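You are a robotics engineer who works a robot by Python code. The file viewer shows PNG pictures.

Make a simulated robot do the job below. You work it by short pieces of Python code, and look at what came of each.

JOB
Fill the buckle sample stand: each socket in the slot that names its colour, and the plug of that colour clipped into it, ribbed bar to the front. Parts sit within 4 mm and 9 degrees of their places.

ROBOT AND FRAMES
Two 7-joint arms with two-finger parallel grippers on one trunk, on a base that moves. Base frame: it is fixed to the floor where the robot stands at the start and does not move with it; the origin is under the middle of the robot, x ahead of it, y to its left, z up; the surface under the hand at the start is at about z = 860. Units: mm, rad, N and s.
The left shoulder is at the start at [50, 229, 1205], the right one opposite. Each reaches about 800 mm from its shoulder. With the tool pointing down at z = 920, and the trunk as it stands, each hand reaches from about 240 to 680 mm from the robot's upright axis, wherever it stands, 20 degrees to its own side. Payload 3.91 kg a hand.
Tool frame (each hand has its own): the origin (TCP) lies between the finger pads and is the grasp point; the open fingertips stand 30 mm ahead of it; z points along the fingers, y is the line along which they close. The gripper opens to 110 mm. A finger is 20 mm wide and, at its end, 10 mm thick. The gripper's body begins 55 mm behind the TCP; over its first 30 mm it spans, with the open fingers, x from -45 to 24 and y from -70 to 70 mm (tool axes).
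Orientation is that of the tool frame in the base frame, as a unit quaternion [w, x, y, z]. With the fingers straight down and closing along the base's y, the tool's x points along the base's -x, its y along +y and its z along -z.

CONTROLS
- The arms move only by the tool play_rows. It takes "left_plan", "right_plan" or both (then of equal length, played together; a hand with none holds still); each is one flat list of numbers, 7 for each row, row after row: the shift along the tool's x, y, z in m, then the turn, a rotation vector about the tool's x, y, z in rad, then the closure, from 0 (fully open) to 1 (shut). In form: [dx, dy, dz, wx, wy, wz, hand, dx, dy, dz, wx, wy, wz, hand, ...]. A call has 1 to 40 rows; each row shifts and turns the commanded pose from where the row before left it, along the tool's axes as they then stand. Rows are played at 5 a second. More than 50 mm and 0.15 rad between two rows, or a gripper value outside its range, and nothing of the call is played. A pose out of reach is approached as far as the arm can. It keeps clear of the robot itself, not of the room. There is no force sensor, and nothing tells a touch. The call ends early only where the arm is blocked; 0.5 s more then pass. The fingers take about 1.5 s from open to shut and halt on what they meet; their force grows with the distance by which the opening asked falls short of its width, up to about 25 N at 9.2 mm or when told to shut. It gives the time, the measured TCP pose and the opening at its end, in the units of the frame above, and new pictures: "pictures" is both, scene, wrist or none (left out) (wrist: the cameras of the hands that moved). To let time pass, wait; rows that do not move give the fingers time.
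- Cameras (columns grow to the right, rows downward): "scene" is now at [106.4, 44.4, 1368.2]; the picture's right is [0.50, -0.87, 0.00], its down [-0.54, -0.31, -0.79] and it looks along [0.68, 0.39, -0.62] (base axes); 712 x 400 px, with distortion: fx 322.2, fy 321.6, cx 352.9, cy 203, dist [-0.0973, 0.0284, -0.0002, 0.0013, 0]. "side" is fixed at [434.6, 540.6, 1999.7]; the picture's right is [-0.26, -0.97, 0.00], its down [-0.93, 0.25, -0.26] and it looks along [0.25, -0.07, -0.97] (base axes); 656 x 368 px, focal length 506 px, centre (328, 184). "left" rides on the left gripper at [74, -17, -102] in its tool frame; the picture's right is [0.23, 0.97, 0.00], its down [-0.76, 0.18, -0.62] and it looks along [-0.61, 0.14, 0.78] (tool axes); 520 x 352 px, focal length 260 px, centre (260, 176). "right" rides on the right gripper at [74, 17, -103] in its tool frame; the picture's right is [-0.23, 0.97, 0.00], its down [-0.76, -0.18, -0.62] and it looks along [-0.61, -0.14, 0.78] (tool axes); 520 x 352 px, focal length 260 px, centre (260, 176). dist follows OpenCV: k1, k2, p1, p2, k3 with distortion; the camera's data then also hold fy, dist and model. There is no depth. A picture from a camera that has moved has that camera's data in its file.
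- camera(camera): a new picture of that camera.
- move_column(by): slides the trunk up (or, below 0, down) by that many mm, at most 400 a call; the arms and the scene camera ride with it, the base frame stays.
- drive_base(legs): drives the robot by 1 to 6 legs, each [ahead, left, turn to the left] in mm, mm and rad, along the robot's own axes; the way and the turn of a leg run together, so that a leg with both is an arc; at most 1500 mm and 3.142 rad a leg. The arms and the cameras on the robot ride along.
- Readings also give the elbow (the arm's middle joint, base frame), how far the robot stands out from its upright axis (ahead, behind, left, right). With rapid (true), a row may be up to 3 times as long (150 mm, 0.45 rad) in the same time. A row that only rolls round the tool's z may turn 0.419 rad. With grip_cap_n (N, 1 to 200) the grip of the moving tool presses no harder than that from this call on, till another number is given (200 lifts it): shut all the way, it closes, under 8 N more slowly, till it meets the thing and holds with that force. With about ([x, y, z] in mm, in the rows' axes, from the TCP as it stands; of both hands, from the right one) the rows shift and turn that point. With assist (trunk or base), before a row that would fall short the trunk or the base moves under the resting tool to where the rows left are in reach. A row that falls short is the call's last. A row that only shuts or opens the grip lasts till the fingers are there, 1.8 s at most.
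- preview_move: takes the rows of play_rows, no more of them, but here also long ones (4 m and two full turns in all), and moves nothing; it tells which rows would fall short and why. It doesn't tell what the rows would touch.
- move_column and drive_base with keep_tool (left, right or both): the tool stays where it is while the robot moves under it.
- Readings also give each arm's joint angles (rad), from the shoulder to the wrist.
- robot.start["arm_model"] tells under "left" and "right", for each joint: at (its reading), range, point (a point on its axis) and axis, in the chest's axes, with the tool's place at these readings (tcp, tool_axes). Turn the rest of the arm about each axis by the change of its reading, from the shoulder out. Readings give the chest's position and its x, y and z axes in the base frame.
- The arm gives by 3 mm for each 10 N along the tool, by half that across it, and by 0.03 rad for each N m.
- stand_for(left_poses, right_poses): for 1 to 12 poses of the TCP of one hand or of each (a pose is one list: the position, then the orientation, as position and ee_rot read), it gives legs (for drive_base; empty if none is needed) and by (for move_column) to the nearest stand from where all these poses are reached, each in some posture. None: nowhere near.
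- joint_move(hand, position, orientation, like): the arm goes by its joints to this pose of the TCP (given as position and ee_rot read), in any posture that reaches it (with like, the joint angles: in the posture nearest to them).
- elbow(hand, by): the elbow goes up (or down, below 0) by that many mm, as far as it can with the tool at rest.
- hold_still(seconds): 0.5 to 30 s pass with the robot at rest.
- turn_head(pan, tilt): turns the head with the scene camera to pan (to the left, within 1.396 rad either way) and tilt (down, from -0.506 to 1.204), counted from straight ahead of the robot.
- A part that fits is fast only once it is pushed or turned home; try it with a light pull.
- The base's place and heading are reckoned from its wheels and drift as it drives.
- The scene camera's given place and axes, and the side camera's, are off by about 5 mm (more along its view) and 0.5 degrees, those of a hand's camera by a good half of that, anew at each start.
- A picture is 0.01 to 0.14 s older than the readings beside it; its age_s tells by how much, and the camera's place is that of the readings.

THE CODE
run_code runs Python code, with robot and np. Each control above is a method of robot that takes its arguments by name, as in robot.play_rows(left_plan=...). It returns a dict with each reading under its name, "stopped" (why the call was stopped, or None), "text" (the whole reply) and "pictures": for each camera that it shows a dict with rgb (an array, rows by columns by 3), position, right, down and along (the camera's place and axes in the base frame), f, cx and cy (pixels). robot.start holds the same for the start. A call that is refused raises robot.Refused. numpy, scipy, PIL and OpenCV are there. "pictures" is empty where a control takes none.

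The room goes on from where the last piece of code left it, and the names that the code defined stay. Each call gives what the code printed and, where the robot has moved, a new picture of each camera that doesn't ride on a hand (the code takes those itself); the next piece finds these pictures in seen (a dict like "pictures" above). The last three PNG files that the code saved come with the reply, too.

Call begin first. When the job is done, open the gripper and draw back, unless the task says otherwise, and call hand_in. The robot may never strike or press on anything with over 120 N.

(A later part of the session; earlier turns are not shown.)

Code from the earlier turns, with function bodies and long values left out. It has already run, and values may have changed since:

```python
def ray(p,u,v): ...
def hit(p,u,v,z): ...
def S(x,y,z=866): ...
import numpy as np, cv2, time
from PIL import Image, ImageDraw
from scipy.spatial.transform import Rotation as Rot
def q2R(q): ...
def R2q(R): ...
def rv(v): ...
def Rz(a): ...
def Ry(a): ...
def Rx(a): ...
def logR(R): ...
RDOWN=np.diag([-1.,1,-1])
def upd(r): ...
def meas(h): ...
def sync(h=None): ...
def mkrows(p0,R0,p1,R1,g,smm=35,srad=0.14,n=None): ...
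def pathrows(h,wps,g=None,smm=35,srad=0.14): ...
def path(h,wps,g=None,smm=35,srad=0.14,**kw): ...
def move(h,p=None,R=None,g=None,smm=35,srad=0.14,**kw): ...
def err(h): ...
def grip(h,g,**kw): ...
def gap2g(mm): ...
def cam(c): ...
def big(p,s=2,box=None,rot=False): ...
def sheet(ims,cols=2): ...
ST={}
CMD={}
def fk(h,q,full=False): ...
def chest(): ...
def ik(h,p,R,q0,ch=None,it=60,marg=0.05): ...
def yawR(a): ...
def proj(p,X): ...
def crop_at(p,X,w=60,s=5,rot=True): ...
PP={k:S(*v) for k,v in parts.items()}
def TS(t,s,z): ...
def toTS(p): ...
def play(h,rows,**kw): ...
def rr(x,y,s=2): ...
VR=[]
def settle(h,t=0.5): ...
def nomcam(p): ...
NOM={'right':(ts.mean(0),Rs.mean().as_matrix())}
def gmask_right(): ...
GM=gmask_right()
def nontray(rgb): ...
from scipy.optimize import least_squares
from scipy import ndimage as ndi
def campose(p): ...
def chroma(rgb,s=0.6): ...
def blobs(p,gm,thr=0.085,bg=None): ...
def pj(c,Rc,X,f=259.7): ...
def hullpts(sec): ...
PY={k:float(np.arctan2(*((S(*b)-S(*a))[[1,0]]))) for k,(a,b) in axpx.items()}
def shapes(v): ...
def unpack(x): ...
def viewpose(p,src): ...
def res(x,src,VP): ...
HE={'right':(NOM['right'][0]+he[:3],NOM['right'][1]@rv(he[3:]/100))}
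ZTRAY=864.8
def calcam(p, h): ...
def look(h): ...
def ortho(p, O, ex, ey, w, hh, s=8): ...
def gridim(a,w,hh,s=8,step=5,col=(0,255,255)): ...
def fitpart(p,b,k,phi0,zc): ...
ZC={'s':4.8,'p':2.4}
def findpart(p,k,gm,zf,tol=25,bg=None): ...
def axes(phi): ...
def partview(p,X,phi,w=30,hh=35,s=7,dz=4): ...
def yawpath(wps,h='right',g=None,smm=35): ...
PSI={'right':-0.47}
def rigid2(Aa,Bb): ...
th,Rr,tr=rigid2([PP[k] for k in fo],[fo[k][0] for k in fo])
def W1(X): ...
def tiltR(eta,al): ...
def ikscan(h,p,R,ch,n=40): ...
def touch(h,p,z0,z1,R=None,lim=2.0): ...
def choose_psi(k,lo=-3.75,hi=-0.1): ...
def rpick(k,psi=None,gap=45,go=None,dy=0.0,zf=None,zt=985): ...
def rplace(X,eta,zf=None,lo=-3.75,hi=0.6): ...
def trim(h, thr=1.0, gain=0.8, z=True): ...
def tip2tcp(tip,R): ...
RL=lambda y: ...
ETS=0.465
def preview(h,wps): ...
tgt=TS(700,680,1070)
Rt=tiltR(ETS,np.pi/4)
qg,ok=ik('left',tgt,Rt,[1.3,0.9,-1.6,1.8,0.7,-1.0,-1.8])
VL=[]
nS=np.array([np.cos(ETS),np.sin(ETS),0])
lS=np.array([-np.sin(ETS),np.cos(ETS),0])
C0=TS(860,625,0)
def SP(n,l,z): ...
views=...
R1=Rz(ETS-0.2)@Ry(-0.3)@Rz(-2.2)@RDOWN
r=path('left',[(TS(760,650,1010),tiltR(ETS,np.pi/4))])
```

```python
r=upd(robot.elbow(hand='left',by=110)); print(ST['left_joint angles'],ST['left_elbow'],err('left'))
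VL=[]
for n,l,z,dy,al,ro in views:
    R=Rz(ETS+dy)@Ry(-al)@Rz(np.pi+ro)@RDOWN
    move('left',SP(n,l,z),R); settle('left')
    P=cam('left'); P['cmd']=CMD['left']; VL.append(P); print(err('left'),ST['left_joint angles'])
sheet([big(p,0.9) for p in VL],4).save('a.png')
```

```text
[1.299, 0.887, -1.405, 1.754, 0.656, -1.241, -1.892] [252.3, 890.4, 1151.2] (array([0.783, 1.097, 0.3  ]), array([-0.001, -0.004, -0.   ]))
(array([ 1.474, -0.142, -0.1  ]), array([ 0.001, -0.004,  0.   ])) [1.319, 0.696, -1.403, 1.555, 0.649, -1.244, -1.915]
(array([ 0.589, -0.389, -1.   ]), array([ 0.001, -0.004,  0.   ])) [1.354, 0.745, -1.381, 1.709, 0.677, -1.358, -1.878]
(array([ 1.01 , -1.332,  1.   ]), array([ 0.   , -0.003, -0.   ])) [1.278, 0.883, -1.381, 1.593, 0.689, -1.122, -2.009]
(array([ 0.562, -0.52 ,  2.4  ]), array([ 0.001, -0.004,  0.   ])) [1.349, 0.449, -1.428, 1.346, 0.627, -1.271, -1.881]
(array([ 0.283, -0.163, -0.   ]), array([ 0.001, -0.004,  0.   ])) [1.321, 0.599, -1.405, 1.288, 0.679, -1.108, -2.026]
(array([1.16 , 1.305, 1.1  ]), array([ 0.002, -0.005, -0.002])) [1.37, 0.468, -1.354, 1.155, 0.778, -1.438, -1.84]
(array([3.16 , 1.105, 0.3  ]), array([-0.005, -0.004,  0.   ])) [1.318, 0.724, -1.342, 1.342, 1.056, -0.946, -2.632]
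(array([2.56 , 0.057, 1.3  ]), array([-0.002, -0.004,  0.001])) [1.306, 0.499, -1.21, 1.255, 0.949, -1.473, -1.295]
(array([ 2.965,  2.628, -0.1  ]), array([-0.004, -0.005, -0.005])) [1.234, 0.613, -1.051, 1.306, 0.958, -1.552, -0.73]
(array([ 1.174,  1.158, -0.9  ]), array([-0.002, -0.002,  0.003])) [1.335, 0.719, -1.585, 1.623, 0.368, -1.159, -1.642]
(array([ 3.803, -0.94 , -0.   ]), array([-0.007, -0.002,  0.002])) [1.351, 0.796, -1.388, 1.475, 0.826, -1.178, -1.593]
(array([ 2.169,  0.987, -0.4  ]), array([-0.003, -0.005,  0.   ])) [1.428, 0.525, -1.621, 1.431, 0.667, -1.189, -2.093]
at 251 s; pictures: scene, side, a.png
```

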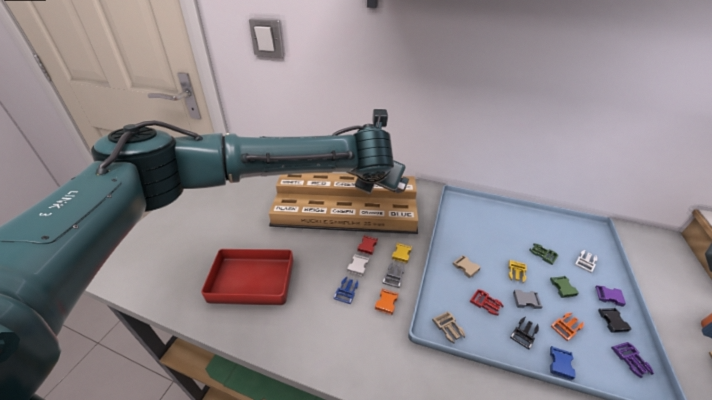

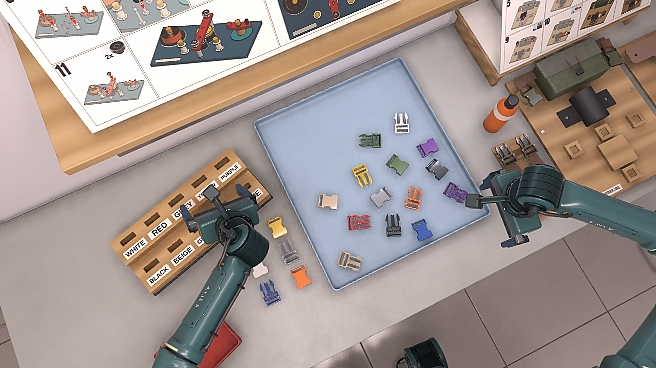

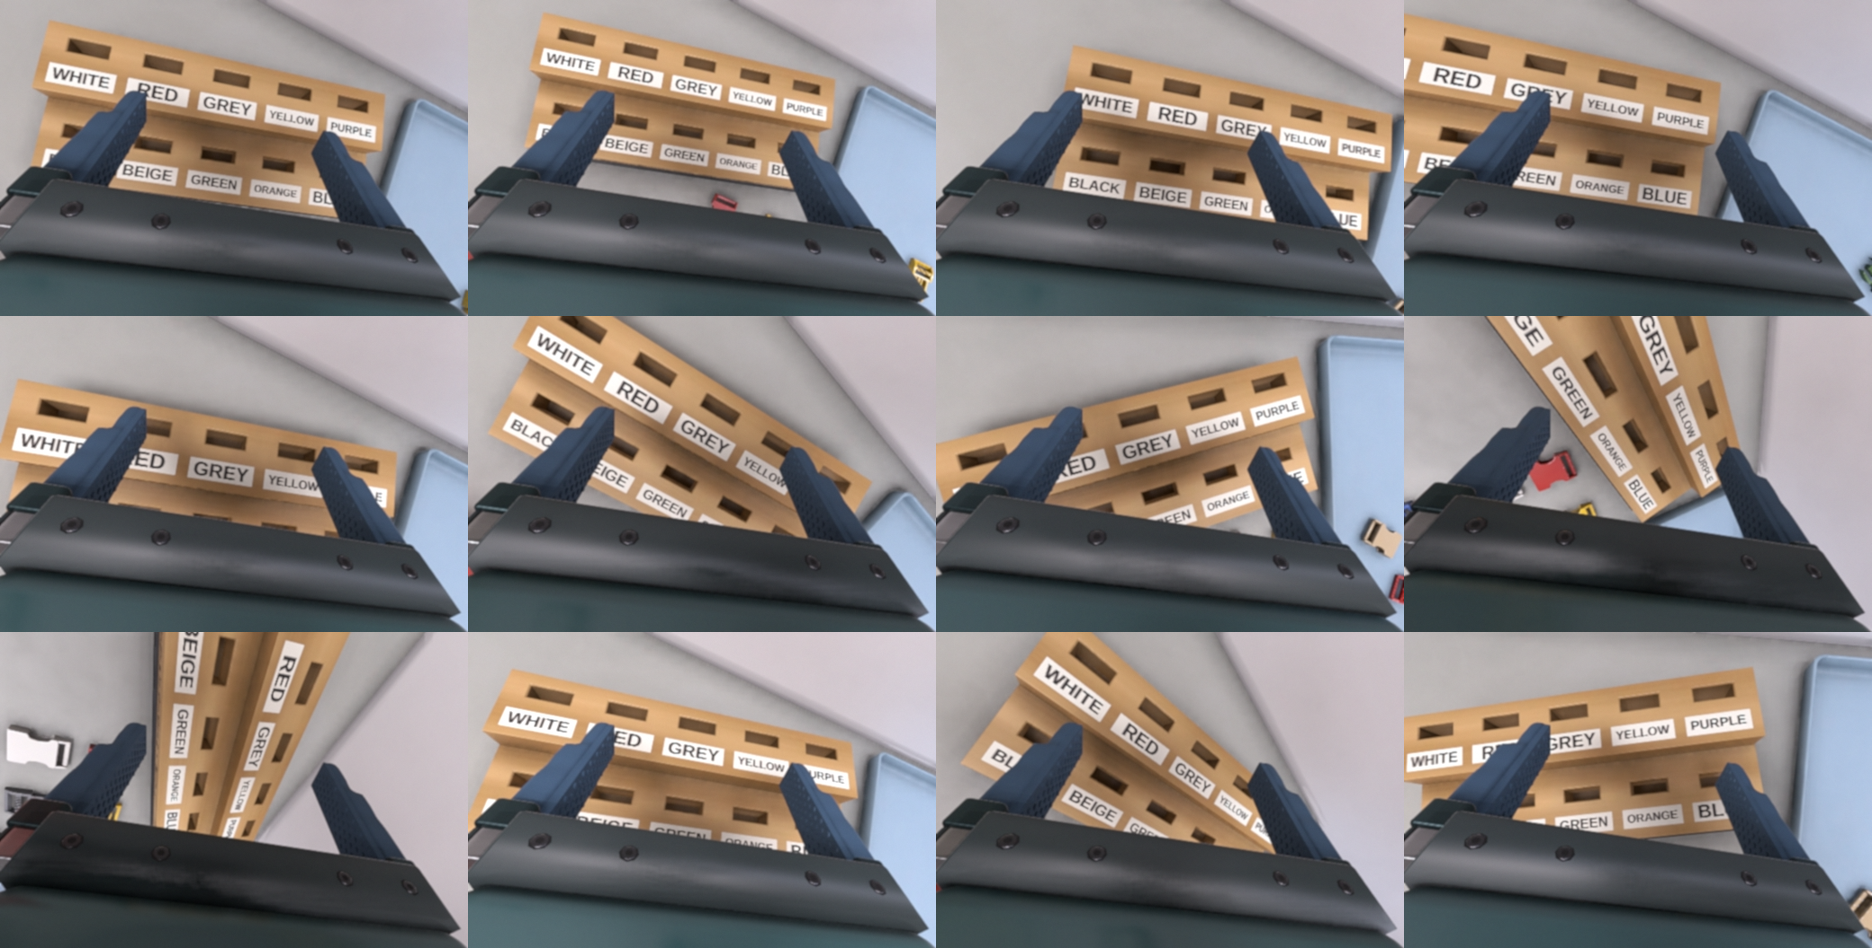

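```python
ts=np.array([nomcam(p)[0] for p in VL]); print(ts.mean(0),ts.std(0))
Rs=Rot.from_matrix([nomcam(p)[1] for p in VL]); print(Rs.mean().as_matrix())
# by symmetry with the start data
tn=0.5*(ts.mean(0)+NOM['right'][0]*[1,-1,1]); print(tn)
NOM['left']=(ts.mean(0),Rs.mean().as_matrix()); HE['left']=NOM['left']
def tri(obs):
    A_=np.zeros((3,3));b_=np.zeros(3)
    for p,u,v in obs:
        d=ray(p,u,v);d/=np.linalg.norm(d);M=np.eye(3)-np.outer(d,d);A_+=M;b_+=M@np.array(p['position'])
    return np.linalg.solve(A_,b_)
Wh=tri([(VL[0],98,54),(VL[2],194,80)]);Pu=tri([(VL[0],391,116),(VL[2],472,138)]);Gr=tri([(VL[0],242,172),(VL[2],325.5,195.5)])
print(Wh,Pu,Gr,np.linalg.norm(Wh-Pu)/4,np.arctan2(*(Wh-Pu)[[1,0]])-np.pi/2)
e0=np.arctan2(*(Wh-Pu)[[1,0]])-np.pi/2; a,r_=axes(e0); O=(Wh+Pu)/2
print((Gr-O)@a,(Gr-O)@r_)
sheet([gridim(ortho(VL[1],O+a*-10,r_,a,170,40,5),170,40,5,10),gridim(ortho(VL[1],Gr+a*-10,r_,a,170,40,5),170,40,5,10)],1).save('a.png')
```

```text
[  72.817  -17.736 -102.766] [1.135 1.087 0.684]
[[ 0.227 -0.762 -0.607]
 [ 0.974  0.177  0.142]
 [-0.    -0.623  0.782]]
[  73.291  -17.323 -102.493]
[684.536 902.641 923.148] [800.933 679.078 925.591] [679.901 757.223 904.702] 63.01530743183641 0.48002598934411456
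-71.26485608227395 0.8183609188452905
at 251 s; pictures: a.png
```

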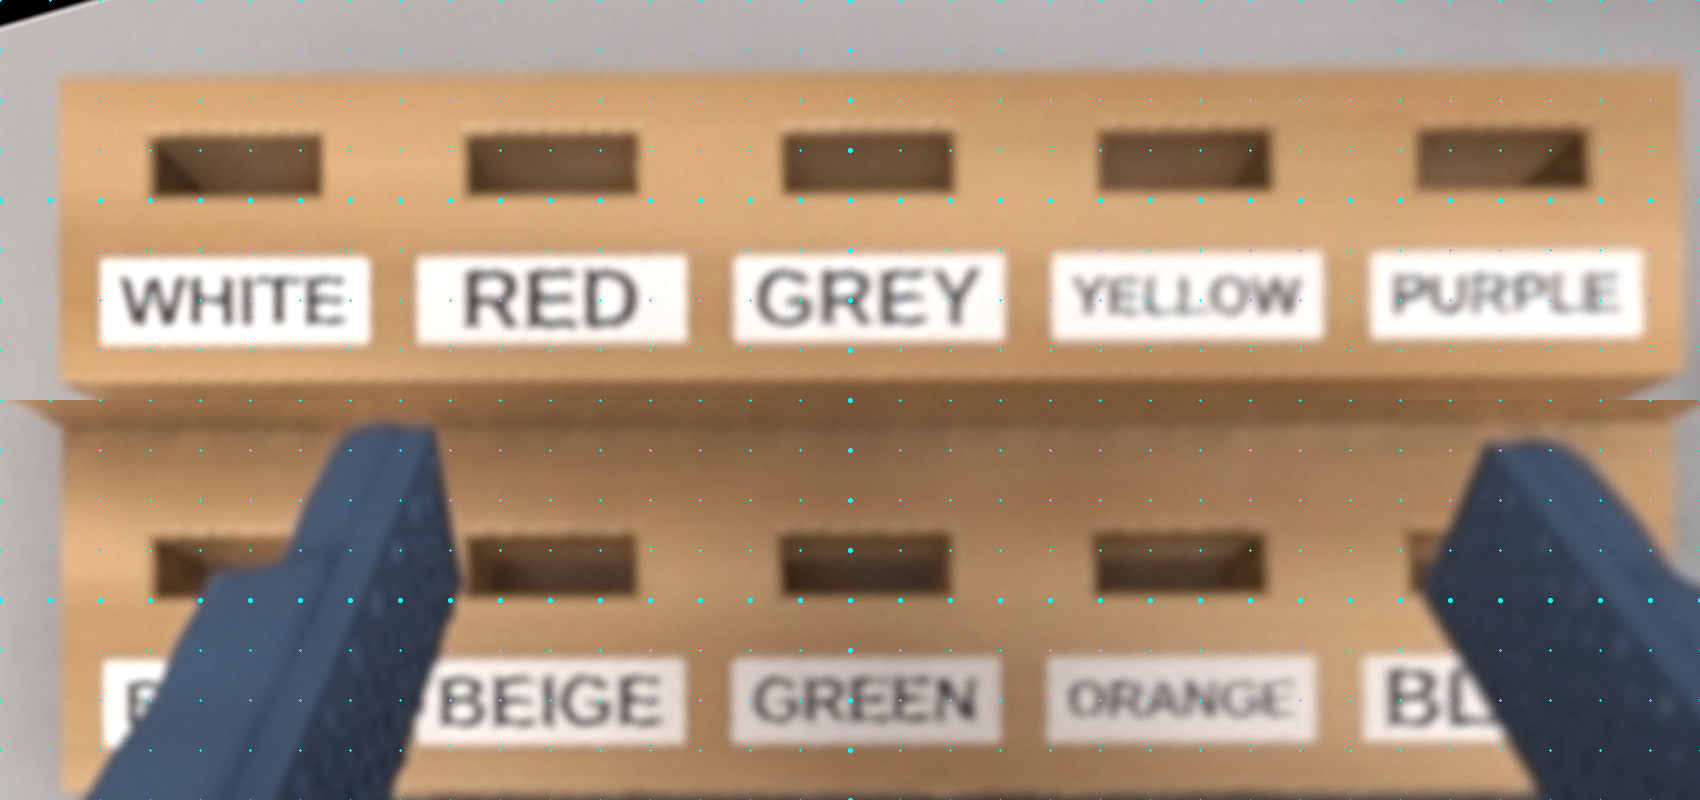

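```python
lib9=r'''
def gmask_left(gap=110):
    m=np.zeros((352,520),np.uint8)
    poly=np.array([(0,190),(45,178),(105,120),(143,97),(167,100),(167,138),(125,204),(372,242),(342,172),(358,141),(376,144),(412,180),(465,250),(520,325),(520,352),(0,352)])
    cv2.fillPoly(m,[poly],1); return m
GML=gmask_left()
# stand model: x,y,yaw,zb,zf,pitch,row,slot w,h,label w,h,label offset ; frame: origin back middle slot, a = to the back, r = to the right
def edgedefs():
    E=[]
    for row in(0,1):
        for i in range(5):
            for typ,nl,ns in((0,6,2),(1,8,3)):
                for sg in(-1,1):
                    for f in np.linspace(-0.8,0.8,nl): E.append((row,i,typ,f,sg,0,sg))
                    for f in np.linspace(-0.5,0.5,ns): E.append((row,i,typ,sg,f,sg,0))
    return np.array(E,float)
ED=edgedefs()
def standpts(m,E=ED):
    x,y,yaw,zb,zf,pit,row,sw,sh,lw,lh,lo=m
    a,r_=axes(yaw); ty=E[:,2]
    u=(E[:,1]-2)*pit+E[:,3]*np.where(ty==0,sw,lw)/2
    v=-E[:,0]*row-ty*lo+E[:,4]*np.where(ty==0,sh,lh)/2
    X=np.array([x,y,0])+u[:,None]*r_+v[:,None]*a; X[:,2]=np.where(E[:,0]==0,zb,zf)+ty*0.2
    N=E[:,5:6]*r_+E[:,6:7]*a
    return X,N
def slotpos(m,row,i):
    a,r_=axes(m[2]); return np.array([m[0],m[1],m[3+row]])+(i-2)*m[5]*r_-row*m[6]*a
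def find_edges(rgb,c,Rc,m,gm,rng=4):
    X,N=standpts(m); uv=pj(c,Rc,X); T=np.cross(N,[0,0,1.])
    t=pj(c,Rc,X+T)-uv; t/=np.linalg.norm(t,axis=1)[:,None]; n=np.c_[t[:,1],-t[:,0]]
    n*=np.sign(((pj(c,Rc,X+N)-uv)*n).sum(1))[:,None]
    s=np.arange(-rng-2,rng+2.01,0.25); im=rgb.astype(np.float32); prof=0
    for dt in(-1,0,1):
        Q=(uv[:,None]+s[None,:,None]*n[:,None]+dt*t[:,None]-0.5).astype(np.float32)
        prof=prof+cv2.remap(im,Q[...,0],Q[...,1],cv2.INTER_CUBIC)/3
    Q=(uv[:,None]+s[None,:,None]*n[:,None]); ins=((Q[...,0]>1)&(Q[...,0]<519)&(Q[...,1]>1)&(Q[...,1]<351)).all(1)&(((X-c)@Rc)[:,2]>50)
    Qi=np.clip(Q.astype(int),0,[519,351]); ins&=~(gm[Qi[...,1],Qi[...,0]]>0).any(1)
    sig=np.where(ED[:,2:3]==0,prof[...,0],prof[...,0]-prof[...,2])   # both rise going outward
    g=ndi.gaussian_filter1d(sig,2.5,axis=1,order=1)*4
    g[:,:8]=0;g[:,-8:]=0; j=g.argmax(1); ar=np.arange(len(j)); gmx=g[ar,j]
    j1=np.clip(j,1,len(s)-2); den=g[ar,j1-1]-2*g[ar,j1]+g[ar,j1+1]
    off=s[j1]+0.25*0.5*(g[ar,j1-1]-g[ar,j1+1])/np.where(np.abs(den)<1e-6,-1,den)
    out=prof[ar,np.clip(j+8,0,len(s)-1)]; inn=prof[ar,np.clip(j-8,0,len(s)-1)]
    wood=lambda c_:(c_[:,0]>1.25*c_[:,2])&(c_[:,0]<2.6*c_[:,2]+10)&(c_[:,1]>0.6*c_[:,0])&(c_[:,1]<0.9*c_[:,0])
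    ok=ins&(gmx>7)&(j>8)&(j<len(s)-9)&wood(out)&np.where(ED[:,2]==0,inn[:,0]>1.15*inn[:,2],inn[:,2]>0.8*inn[:,0])
    idx=np.nonzero(ok)[0]
    return idx,uv[idx]+off[idx,None]*n[idx],n[idx]
'''
open('lib9.py','w').write(lib9); exec(lib9)
m0=np.array([*(O+a*-2.3+r_*3.8)[:2],e0+0.004,923.5,903,63.2,72,34,12,54,17.5,27.3])
def toolpose(p,src,h='left'):
    if src=='cam':
        c,Rc=campose(p); Rt=Rc@NOM[h][1].T; return c-Rt@NOM[h][0],Rt
    return p[src]
def run_ba(V,src,x,rngs,sp=0.8,sr=1.5):
    VP=[toolpose(p,src) for p in V]; sc=np.array([1,1,0.003]+[1]*9)
    def cams(x):
        t=NOM['left'][0]+x[:3]; Rh=NOM['left'][1]@rv(x[3:6]/100); o=[]
        for (pt,Rt),d in zip(VP,x[18:].reshape(-1,6)):
            Rt=rv(d[3:]/1000)@Rt; o.append((pt+d[:3]+Rt@t,Rt@Rh))
        return o
    for rg in rngs:
        m=m0+x[6:18]*sc; EO=[find_edges(p['rgb'],*cc,m,GML,rg) for p,cc in zip(V,cams(x))]
        def f(x):
            X,_=standpts(m0+x[6:18]*sc); o=[]
            for cc,(idx,uv,n) in zip(cams(x),EO): o.append(((pj(*cc,X[idx])-uv)*n).sum(1)/0.4)
            dv=x[18:].reshape(-1,6)
            return np.concatenate(o+[x[:3]/3,x[3:6]/0.6,(dv[:,:3]/sp).ravel(),(dv[:,3:]/sr).ravel()])
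        s=least_squares(f,x,loss='soft_l1',max_nfev=15); x=s.x; ne=sum(len(e[0]) for e in EO)
        print(src,rg,ne,'rms px',0.4*np.std(s.fun[:ne]),'mad',0.4*np.median(np.abs(s.fun[:ne])))
    return x,m0+x[6:18]*sc,cams(x)
x,m,CC=run_ba(VL,'tcp',np.zeros(18+6*len(VL)),[7,5,3,2])
print(x[:6],m,x[18:].reshape(-1,6),x[18:].reshape(-1,6).std(0),sep='\n')
x2,m2,CC2=run_ba(VL,'cam',x,[3,2])
print(x2[:6],m2,x2[18:].reshape(-1,6),x2[18:].reshape(-1,6).std(0),sep='\n')
```

```text
tcp 7 2554 rms px 0.3931796014917039 mad 0.11869842104256967
tcp 5 2758 rms px 0.3188046781118915 mad 0.11702662085257731
tcp 3 2813 rms px 0.235236006903071 mad 0.11731833479775744
tcp 2 2855 rms px 0.22107073133204708 mad 0.11728315900714786
[ 0.723 -1.606  0.066  1.531 -0.126  0.327]
[745.73  793.227   0.484 923.285 900.261  64.022  71.756  34.476  12.553  54.914  17.94   27.783]
[[ -0.225   0.627  -0.636   0.32    0.049  -0.203]
 [ -0.601  -0.066  -0.51    0.129  -0.461  -0.148]
 [  0.255  -0.709  -0.685   0.102  -0.551   0.146]
 [ -0.154  -0.1     0.73   -0.211  -0.253  -0.585]
 [  0.861   1.144   1.606   0.446   0.041  -0.232]
 [  0.563  -0.685  -0.326  -0.658  -0.361   2.42 ]
 [ -0.928   0.236   0.608   6.895   0.108   2.346]
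 [  0.136   0.488  -0.678  -2.001  -6.042  -3.42 ]
 [ -0.148  -0.787   0.191  -3.983 -18.444  -2.288]
 [  0.931  -0.533   0.775   0.736  -1.669   1.18 ]
 [ -0.323   0.452   0.172   0.017  -3.416  -3.146]
 [ -0.133   0.036  -0.435   2.553  -1.744   5.219]]
[0.536 0.584 0.706 2.478 5.046 2.366]
cam 3 2786 rms px 0.25268831963067767 mad 0.11597141743327405
cam 2 2851 rms px 0.22160354330192297 mad 0.11466855289169031
[-0.487 -1.476 -0.099  1.499 -0.15   0.299]
[744.186 792.244   0.484 923.82  900.98   63.616  71.308  34.256  12.47   54.567  17.825  27.602]
[[ -1.421  -0.836  -0.253   0.317  -0.044   0.652]
 [ -0.497   1.83   -0.974   0.762  -0.959   0.94 ]
 [ -0.51    0.42    0.031   0.68   -0.649  -0.031]
 [ -0.662   0.533   0.097   0.44   -0.399  -0.067]
 [  0.171  -0.394   0.282  -0.114  -0.074   0.702]
 [  0.875   0.075  -0.732  -1.501  -1.038   0.864]
 [  0.042   0.314   1.675   4.789   0.056  -1.216]
 [  0.341  -0.458  -0.538  -4.177  -5.549  -2.862]
 [ -0.26    0.118  -0.185  -4.316 -19.093  -2.401]
 [  0.088  -0.685   0.681   1.631  -1.96    1.77 ]
 [  0.767  -0.386   0.425  -1.581  -2.815  -2.454]
 [  0.764   0.168   0.017   2.703  -0.515   1.619]]
[0.653 0.683 0.67  2.501 5.156 1.561]
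at 251 s; pictures: none, as the robot has not moved
```

```python
def standpts2(m,ex):
    X,N=standpts(m); a,r_=axes(m[2]); ty=ED[:,2]; row=ED[:,0]
    d=X-[m[0],m[1],0]
    X=X+(ty*row*ex[0])[:,None]*a+(row*ex[1])[:,None]*r_
    X[:,2]+=ty*ex[2]+(d@a+row*m[6])*ex[3]/100+(d@r_)*ex[4]/100
    return X
def run_ba2(V,src,x,rngs,sp=0.7,sr=1.5,free=(1,1,1,1,1,1),h='left'):
    VP=[toolpose(p,src,h) for p in V]; sc=np.array([1,1,0.003]+[1]*9)
    def cams(x):
        t=NOM[h][0]+x[:3]; Rh=NOM[h][1]@rv(x[3:6]/100); o=[]
        for (pt,Rt),d in zip(VP,x[24:].reshape(-1,6)):
            Rt=rv(d[3:]/1000)@Rt; o.append((pt+d[:3]+Rt@t,Rt@Rh))
        return o
    for rg in rngs:
        m=m0+x[6:18]*sc; EO=[find_edges(p['rgb'],*cc,m,GML,rg) for p,cc in zip(V,cams(x))]
        def fe(x):
            X=standpts2(m0+x[6:18]*sc,x[18:23])
            return np.concatenate([((pj(*cc,X[idx],259.7+x[23])-uv)*n).sum(1) for cc,(idx,uv,n) in zip(cams(x),EO)])
        r0=fe(x); w=1/np.sqrt(1+(r0/0.35)**2)/0.6
        def f(x):
            dv=x[24:].reshape(-1,6)
            return np.concatenate([fe(x)*w,x[:3]/3,x[3:6]/0.6,x[18:24]/np.where(np.array(free)>0,5,1e-3),(dv[:,:3]/sp).ravel(),(dv[:,3:]/sr).ravel()])
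        s=least_squares(f,x,max_nfev=15); x=s.x; r0=fe(x)
    print(src,len(r0),'rms px',np.std(r0),'mad',np.median(np.abs(r0)),s.cost)
    J=s.jac; sd=np.sqrt(np.diag(np.linalg.inv(J.T@J)))
    print('he',x[:6],'+-',sd[:6]); print('m',m0+x[6:18]*sc); print('ex',x[18:24],'+-',sd[18:24]); print('dv sd',x[24:].reshape(-1,6).std(0))
    return x,m0+x[6:18]*sc,cams(x)
xx=np.r_[x[:18],np.zeros(6),x[18:]]
for src in('tcp','cam'):
    for fr in[(1,1,1,1,1,1),(0,0,0,0,0,0)]:
        x3,m3,CC3=run_ba2(VL,src,xx,[3,2,2],free=fr)
print(x3[24:].reshape(-1,6))
```

```text
tcp 2844 rms px 0.20447015722378656 mad 0.10805834030227181 92.64390526750032
he [ 2.431 -1.551  0.995  0.231 -0.361 -0.032] +- [0.816 0.643 1.51  0.169 0.18  0.306]
m [745.07  792.746   0.485 921.62  899.648  64.058  72.162  34.498  12.545  54.946  17.932  27.952]
ex [ 0.097  0.038  0.617 -0.782  0.021  0.56 ] +- [0.062 0.067 0.212 0.71  0.211 0.899]
dv sd [0.408 0.586 0.517 0.525 0.267 0.844]
tcp 2855 rms px 0.24634985559778516 mad 0.12215878867723307 110.61606768258768
he [ 1.573 -1.533  0.975  0.592 -0.295  0.27 ] +- [0.713 0.542 1.478 0.152 0.078 0.237]
m [745.104 792.638   0.483 922.294 900.088  64.049  72.019  34.507  12.5    54.984  17.934  27.709]
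ex [-0.  0.  0. -0. -0. -0.] +- [0.001 0.001 0.001 0.001 0.001 0.001]
dv sd [0.439 0.581 0.548 0.511 0.52  1.01 ]
cam 2843 rms px 0.20534793148622263 mad 0.1066068317154226 94.5666050084625
he [ 0.915 -1.378  0.638  0.287 -0.396 -0.04 ] +- [0.815 0.642 1.513 0.171 0.182 0.308]
m [743.433 791.755   0.485 922.366 900.451  63.69   71.73   34.312  12.47   54.621  17.826  27.804]
ex [ 0.096  0.029  0.668 -0.705 -0.029  0.135] +- [0.062 0.067 0.213 0.715 0.213 0.9  ]
dv sd [0.55  0.65  0.524 0.385 0.311 0.725]
cam 2855 rms px 0.24843154249463464 mad 0.12499554913237688 112.21541154980939
he [ 0.199 -1.539  0.431  0.648 -0.258  0.203] +- [0.714 0.542 1.482 0.154 0.078 0.239]
m [743.455 791.666   0.484 922.989 900.818  63.671  71.569  34.304  12.427  54.657  17.831  27.551]
ex [-0.  0.  0. -0. -0. -0.] +- [0.001 0.001 0.001 0.001 0.001 0.001]
dv sd [0.575 0.653 0.529 0.543 0.5   0.679]
[[-1.32  -0.868 -0.244  0.09   0.499  0.426]
 [-0.185  1.752 -0.525  1.074 -0.276  0.892]
 [-0.497  0.371  0.01   0.547 -0.223 -0.318]
 [-0.576  0.335  0.008  0.317  0.094 -0.162]
 [ 0.107 -0.504 -0.097 -0.239 -0.053  0.314]
 [ 0.705  0.114 -0.811 -0.201 -0.232  0.516]
 [ 0.221  0.146  1.096  0.135 -0.044 -1.403]
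 [ 0.088 -0.411 -0.641 -0.379 -0.311 -0.651]
 [-0.031  0.131  0.124 -1.062 -1.65   0.614]
 [ 0.04  -0.708  0.826  0.135 -0.758  0.988]
 [ 0.707 -0.21   0.207 -0.17  -0.456 -0.401]
 [ 0.74  -0.147  0.047  0.793 -0.412 -0.411]]
at 251 s; pictures: none, as the robot has not moved
```

```python
x3,m3,CC3=run_ba2(VL,'tcp',xx,[3,2,2],free=(0,0,1,0,0,0))
HE['left']=(NOM['left'][0]+x3[:3],NOM['left'][1]@rv(x3[3:6]/100)); MS=m3.copy(); LABZ=x3[20]
def tproj(h,X): return pj(HE[h][0],HE[h][1],np.array(X,float))
def overlay(p,segs,s=4,box=None,col=(255,0,255),rot=False):
    box=box or (0,0,520,352); im=big(p,s,box); d=ImageDraw.Draw(im)
    for sg in segs:
        q=(np.array(sg)-box[:2])*s; d.line([tuple(v) for v in q],fill=col,width=1)
    return im.rotate(180) if rot else im
def fingersegs(h,gap):
    return [tproj(h,[[10,sg*gap/2,0],[10,sg*gap/2,30],[-10,sg*gap/2,30],[-10,sg*gap/2,0]]) for sg in(-1,1)]
fs=fingersegs('left',110)
fr=fingersegs('right',109.6)
sheet([overlay(VL[8],fs,8,(110,85,200,185)),overlay(VL[8],fs,8,(320,125,410,225)),overlay(VR[1],fr,8,(110,125,200,225)),overlay(VR[1],fr,8,(330,85,420,185))],2).save('a.png')
```

```text
tcp 2847 rms px 0.20925961945915278 mad 0.11017916043957622 94.878982492912
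he [ 2.183 -1.475  1.194  0.263 -0.382  0.049] +- [0.711 0.539 1.477 0.151 0.076 0.235]
m [745.061 792.718   0.484 921.757 899.736  64.078  72.125  34.507  12.515  54.961  17.919  27.907]
ex [ 0.    0.    0.75 -0.   -0.    0.  ] +- [0.001 0.001 0.087 0.001 0.001 0.001]
dv sd [0.418 0.578 0.518 0.56  0.304 0.863]
at 251 s; pictures: a.png
```

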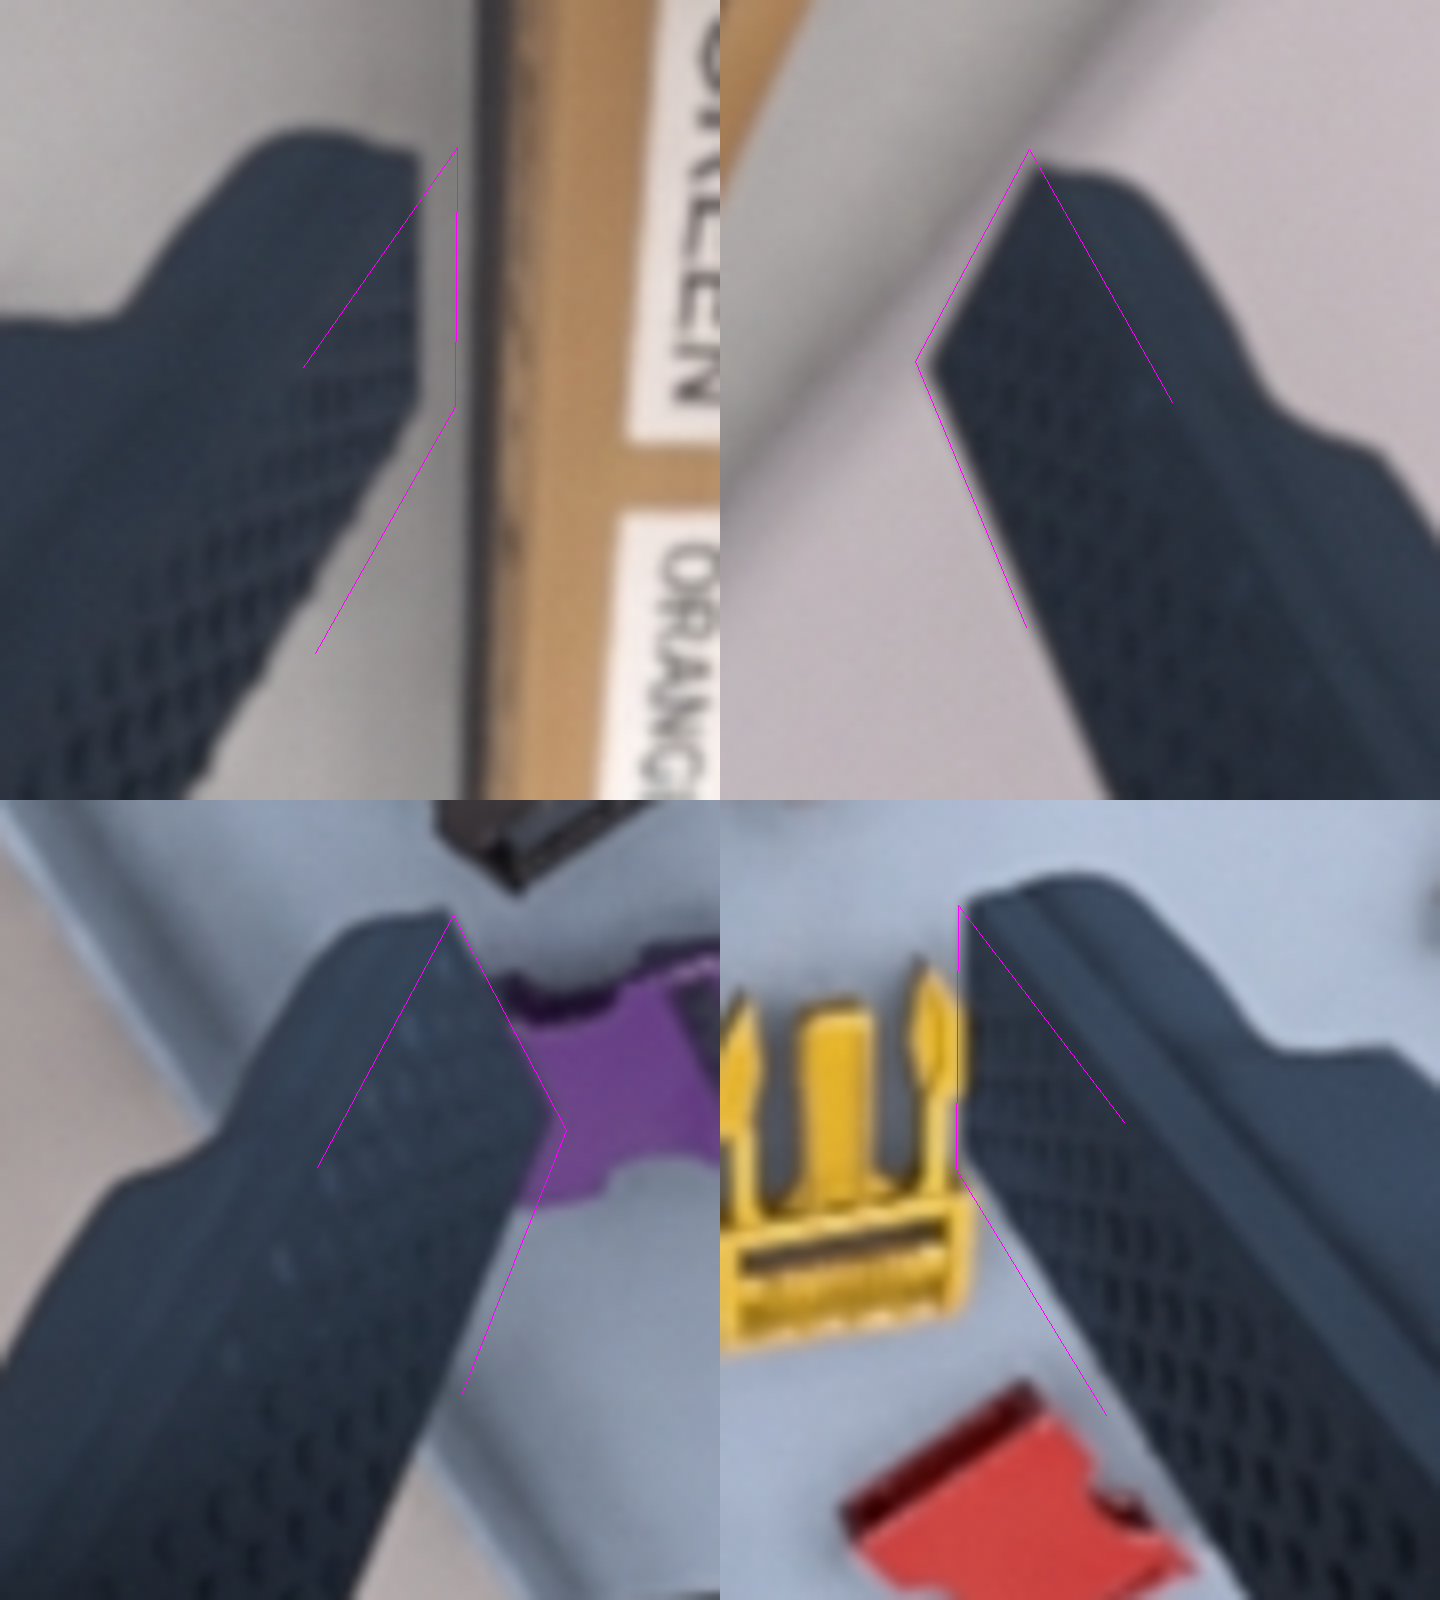

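```python
def RT(eta,al,roll): return Rz(eta)@Ry(-al)@Rz(roll)@RDOWN   # roll pi: camera on top, roll 2pi: camera below
path('left',[(TS(720,620,1080),RT(0.3,0.8,np.pi)),(None,RT(0.25,0.85,1.5*np.pi)),(None,RT(0.2,0.95,2*np.pi))]); print(ST['left_joint angles'])
FG=[]
for gp in(110,80,55,33,15):
    grip('left',gap2g(gp)); settle('left'); P=cam('left'); P['gap']=ST['left_finger_gap']; FG.append(P)
print([p['gap'] for p in FG])
sheet([overlay(p,fingersegs('left',p['gap']),2,(110,50,410,230)) for p in FG],3).save('a.png')
```

```text
[0.967, 0.941, -0.883, 2.044, 0.579, -1.288, 0.937]
[110.1, 80.3, 55.4, 33.2, 15.1]
at 264 s; pictures: scene, side, a.png
```

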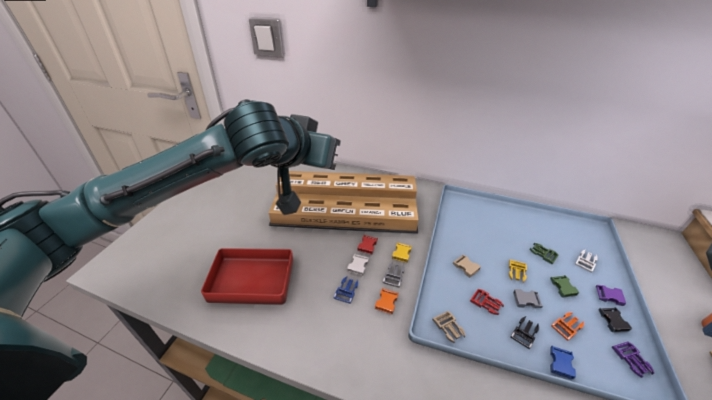

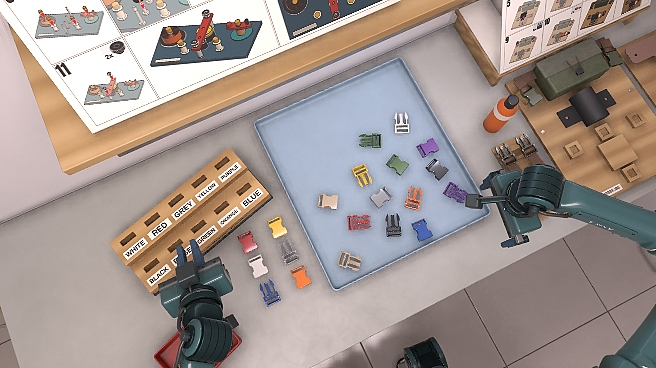

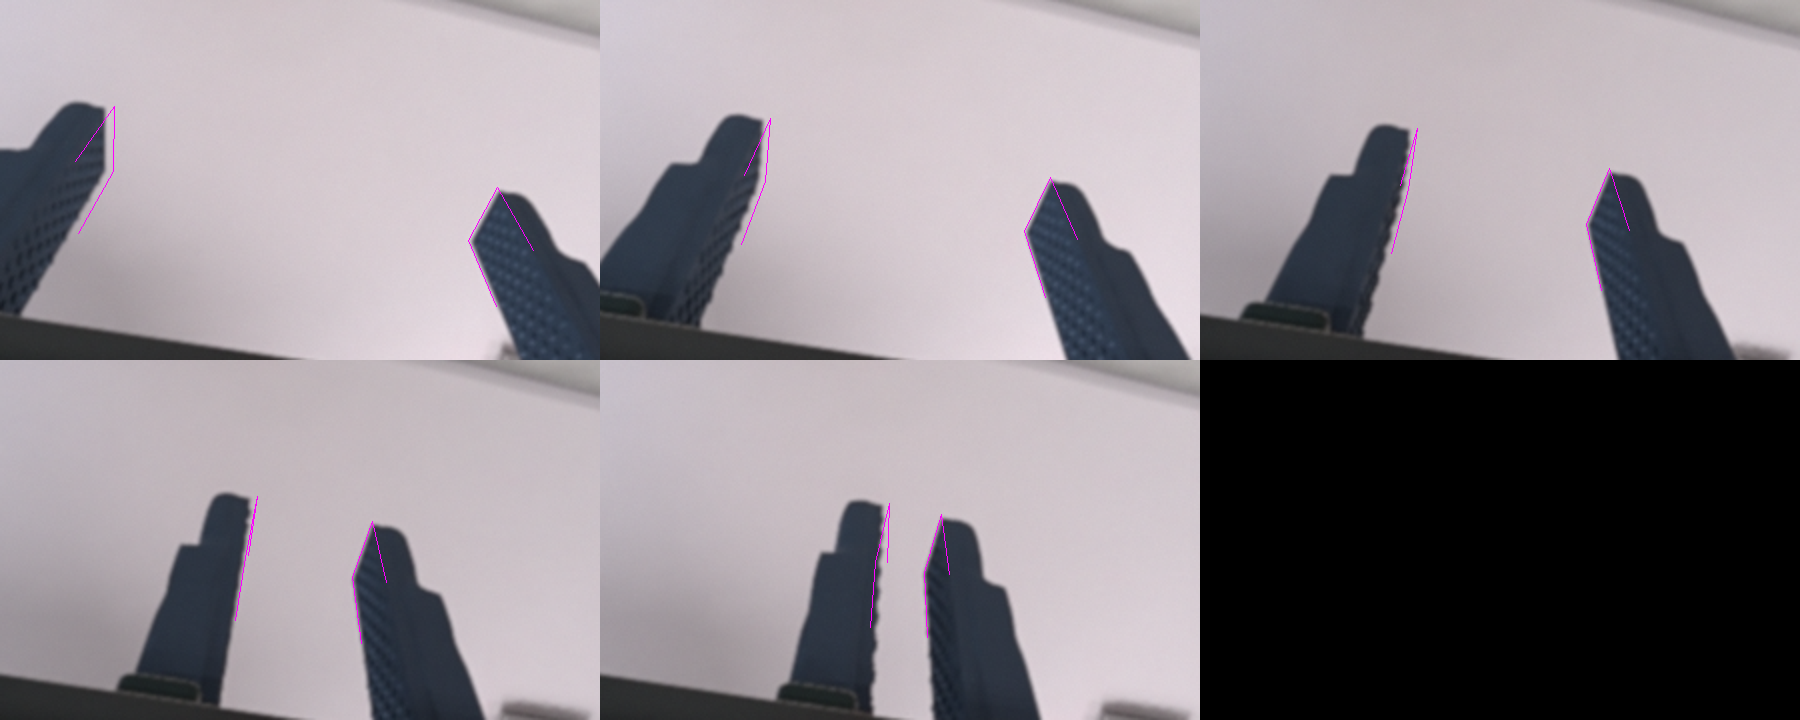

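```python
def fing_model(gap,dl):
    pts=[];tan=[];nor=[]
    for sg in(-1,1):
        y=sg*(gap/2+dl)
        if sg>0 or gap>75:
            for xx_ in np.linspace(-7,7,6): pts.append([xx_,y,30]);tan.append([1,0,0]);nor.append([0,-sg,0])
            for z in np.linspace(24,-10,10): pts.append([-10,y,z]);tan.append([0,0,1]);nor.append([0,-sg,0])
        for dy in(1.5,2.0): pts.append([10,y+sg*dy,30]);tan.append([0,1,0]);nor.append([0,0,1])
    return np.array(pts,float),np.array(tan,float),np.array(nor,float)
def fing_edges(p,c,Rc,dl):
    X,T,N=fing_model(p['gap'],dl); uv=pj(c,Rc,X); t=pj(c,Rc,X+T)-uv; t/=np.linalg.norm(t,axis=1)[:,None]; n=np.c_[t[:,1],-t[:,0]]
    n*=np.sign(((pj(c,Rc,X+N)-uv)*n).sum(1))[:,None]
    lin=((p['rgb'].astype(np.float32)/255)**2.2).mean(2); s=np.arange(-8,5.01,0.1)
    Q=(uv[:,None]+s[None,:,None]*n[:,None]-0.5).astype(np.float32); pr=cv2.remap(lin,Q[...,0],Q[...,1],cv2.INTER_LINEAR)
    lv=(pr[:,-5:].mean(1)+pr.min(1))/2; off=np.array([s[np.nonzero(a<l)[0][-1]]+0.05 for a,l in zip(pr,lv)])
    return uv+off[:,None]*n,n
FE=[fing_edges(p,*HE['left'],0.3) for p in FG]
def run_ba3(V,src,x,sp=0.6,sr=1.2,h='left'):
    VP=[toolpose(p,src,h) for p in V]; sc=np.array([1,1,0.003]+[1]*9)
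    hef=lambda x:(NOM[h][0]+x[:3],NOM[h][1]@rv(x[3:6]/100))
    def cams(x):
        t,Rh=hef(x); o=[]
        for (pt,Rt),d in zip(VP,x[24:].reshape(-1,6)):
            Rt=rv(d[3:]/1000)@Rt; o.append((pt+d[:3]+Rt@t,Rt@Rh))
        return o
    for rg in (2,2,2):
        m=m0+x[6:18]*sc; EO=[find_edges(p['rgb'],*cc,m,GML,rg) for p,cc in zip(V,cams(x))]
        def fe(x):
            X=standpts2(m0+x[6:18]*sc,[0,0,x[20],0,0])
            return np.concatenate([((pj(*cc,X[idx])-uv)*n).sum(1) for cc,(idx,uv,n) in zip(cams(x),EO)])
        def ff(x): return np.concatenate([((pj(*hef(x),fing_model(p['gap'],x[18])[0])-uv)*n).sum(1)-x[19] for p,(uv,n) in zip(FG,FE)])
        r0=fe(x); w=1/np.sqrt(1+(r0/0.35)**2)/0.6
        def f(x):
            dv=x[24:].reshape(-1,6)
            return np.concatenate([fe(x)*w,ff(x)/0.8,x[:3]/3,x[3:6]/0.6,x[18:24]/[1,0.3,2,1,1,1],(dv[:,:3]/sp).ravel(),(dv[:,3:]/sr).ravel()])
        s=least_squares(f,x,max_nfev=15); x=s.x; r0=fe(x)
    J=s.jac; sd=np.sqrt(np.diag(np.linalg.inv(J.T@J)))
    print(src,np.std(r0),'finger rms',np.std(ff(x)),s.cost); print('he',x[:6],'+-',sd[:6]); print('m',m0+x[6:18]*sc); print('ex',x[18:21]); print('dv sd',x[24:].reshape(-1,6).std(0))
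    return x,m0+x[6:18]*sc,hef(x)
x4c,m4c,he4c=run_ba3(VL,'cam',x3)
x4,m4,he4=run_ba3(VL,'tcp',x3)
```

```text
cam 0.2108401546994245 finger rms 0.27337032674330264 117.50752039515653
he [ 1.775 -0.57   3.088  0.176 -0.372  0.25 ] +- [0.284 0.107 0.424 0.136 0.068 0.13 ]
m [746.042 791.983   0.482 920.405 898.35   63.957  71.971  34.451  12.491  54.856  17.88   27.864]
ex [0.354 0.676 0.791]
dv sd [0.68  0.836 0.445 0.419 0.29  0.607]
tcp 0.2111088643143456 finger rms 0.27779433399140585 111.85385183659187
he [ 1.862 -0.552  2.898  0.251 -0.385  0.274] +- [0.284 0.107 0.424 0.135 0.068 0.129]
m [746.358 792.276   0.482 920.552 898.512  64.02   72.053  34.479  12.508  54.911  17.907  27.888]
ex [0.483 0.552 0.752]
dv sd [0.382 0.721 0.476 0.539 0.278 0.771]
at 264 s; pictures: none, as the robot has not moved
```

```python
HE['left']=he4; MS=m4.copy(); LABZ=x4[20]
lib10=r'''
def loc(p,h='left',gm=None,rngs=(5,3,2),m=None,sp=1.5,sr=3.0):
    # refine the tool pose of picture p (from look) against the stand
    m=MS if m is None else m
    gm=(GML if h=='left' else GM) if gm is None else gm
    pt,Rt=p['tool']; X=standpts2(m,[0,0,LABZ,0,0]); d=np.zeros(6)
    def cc(d):
        R=rv(d[3:]/1000)@Rt; return pt+d[:3]+R@HE[h][0],R@HE[h][1]
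    for rg in rngs:
        idx,uv,n=find_edges(p['rgb'],*cc(d),m,gm,rg)
        if len(idx)<15: return None
        fe=lambda d:((pj(*cc(d),X[idx])-uv)*n).sum(1)
        for it in range(2):
            r0=fe(d); w=1/np.sqrt(1+(r0/(0.35 if (it or rg<3) else 2))**2)/0.6
            s=least_squares(lambda d:np.r_[fe(d)*w,d[:3]/sp,d[3:]/sr],d); d=s.x
    q=dict(p); c,Rc=cc(d)
    q.update(position=c,right=Rc[:,0],down=Rc[:,1],along=Rc[:,2],tool=(pt+d[:3],rv(d[3:]/1000)@Rt),d=d,n=len(idx),mad=np.median(np.abs(fe(d))),sd=np.sqrt(np.diag(np.linalg.inv(s.jac.T@s.jac))))
    return q
'''
open('lib10.py','w').write(lib10); exec(lib10)
# bring the part list into the present frame, using the stand's shift from the side picture frame
AL=np.radians(40)
for k in PP:
    PP[k]=Rr.T@(PP[k]-tr); PY[k]-=th
grip('left',0.0)
Rp=RT(0.195,AL,2*np.pi)
X=PP['s_red']; print(X,PY['s_red'],toTS(X))
path('left',[(tip2tcp([X[0]-60,X[1]-15,990],Rp),Rp),(tip2tcp([X[0]-20,X[1]-15,925],Rp),Rp)]); print(err('left'),ST['left_joint angles'],ST['left_elbow'])
P=look('left'); Q=loc(P); print(Q and (Q['d'],Q['n'],Q['mad'],Q['sd']))
big(P,3,rot=True).save('a.png')
```

```text
[635.274 662.838 864.8  ] 3.334592653589793 [750.614 528.683 864.8  ]
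(array([1.444, 0.199, 0.919]), array([-0.001,  0.002,  0.005])) [0.895, 0.623, -1.08, 1.864, 0.469, -1.401, 1.044] [268.4, 831.7, 1043.8]
(array([ 0.846,  0.31 , -0.827, -2.456,  0.386,  0.055]), 229, np.float64(0.3182631055642747), array([0.474, 0.34 , 0.292, 1.093, 1.59 , 2.147]))
at 267 s; pictures: scene, side, a.png
```

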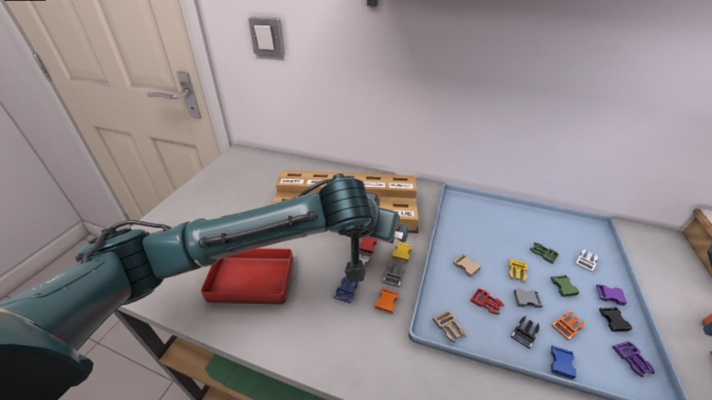

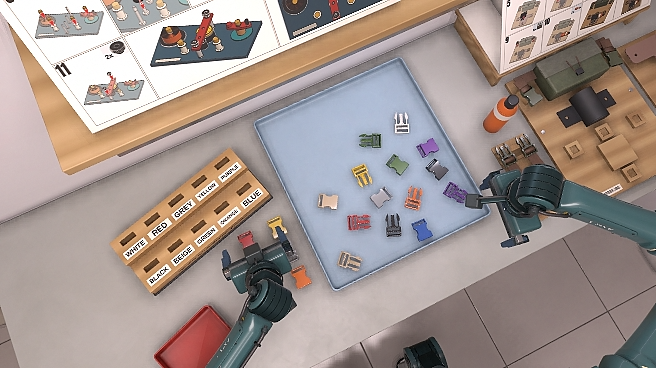

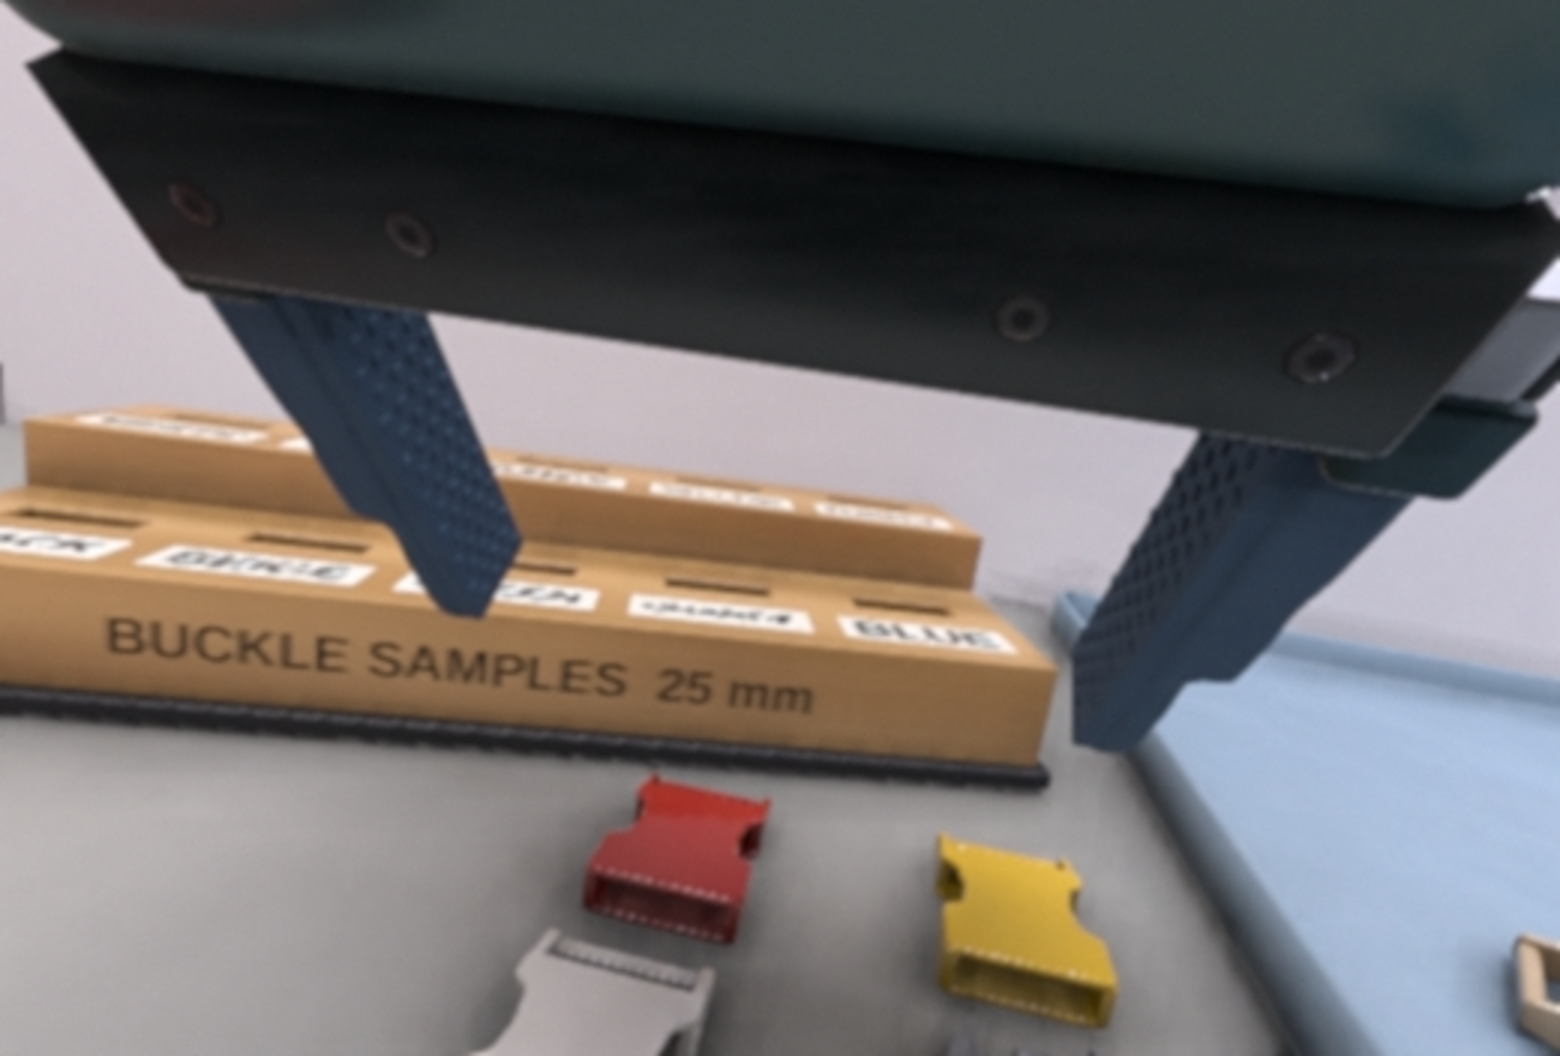

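```python
path('left',[(tip2tcp(TS(700,680,990),Rp),Rp)])
sync('right'); PSI['right']=0.207-1.74
yawpath([([660,350,990],-0.3)]); print(ST['right_joint angles'])
A=look('right'); fo={}
for k in PP:
    o=findpart(A,k,GM,ZTRAY,25)
    if o and abs(PP[k][2]-ZTRAY-ZC[k[0]])<3 and toTS(PP[k])[1]<400: fo[k]=o; print(k,o[0]-PP[k],round(o[1]-PY[k],3),round(o[2],2))
th2,Rr2,tr2=rigid2([PP[k] for k in fo],[fo[k][0] for k in fo]); print(th2,tr2)
for k in PP:
    if k in fo: PP[k],PY[k]=fo[k][:2]
    else: PP[k]=Rr2@PP[k]+tr2; PY[k]+=th2
SV={}
for k in['p_red','s_beige']:
    eta=[y for y in PY[k]+np.pi/2+np.pi*np.arange(-3,3) if -1.2<y<0.6][0]
    R=RT(eta,np.radians(48),0); tip=PP[k]+axes(eta)[0]*15; tip[2]=900
    path('right',[(tip2tcp(tip+[0,0,50],R),R),(tip2tcp(tip,R),R)]); print(eta,ST['right_joint angles'],ST['right_elbow'])
    SV[k]=look('right')
    move('right',tip2tcp(tip+[0,0,50],R),R)
ims=[]
for k,w in(('p_red',16.1),('s_beige',15.9)):
    p=SV[k]; a,r_=axes(PY[k]); sg=np.sign((p['position']-PP[k])@r_); O=PP[k]+sg*r_*w; O[2]=ZTRAY
    ims+= [crop_at(p,PP[k],70,6).crop((0,200,840,640)), gridim(ortho(p,O+[0,0,5],a,[0,0,1],30,15,14),30,15,14)]
sheet(ims).save('a.png')
```

```text
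[1.438, 0.513, -1.442, 1.356, -1.696, 1.604, -1.806]
s_green [ 0.059  1.313 -0.   ] 0.003 0.42
p_yellow [-1.194  0.563  1.2  ] 0.064 0.35
p_orange [ 2.138 -0.668  1.2  ] 0.071 0.34
p_purple [1.797 0.838 1.2  ] 0.0 0.53
0.01345791389078714 [ 4.497 -8.543  0.   ]
-0.21080892401542783 [1.415, 0.309, -1.918, 1.784, -2.576, 1.611, -1.052] [494.7, 162.2, 1152.3]
-0.3612499714977955 [1.401, 0.061, -1.861, 1.293, -2.459, 1.539, -1.152] [489.7, 237.8, 1146.0]
at 276 s; pictures: scene, side, a.png
```

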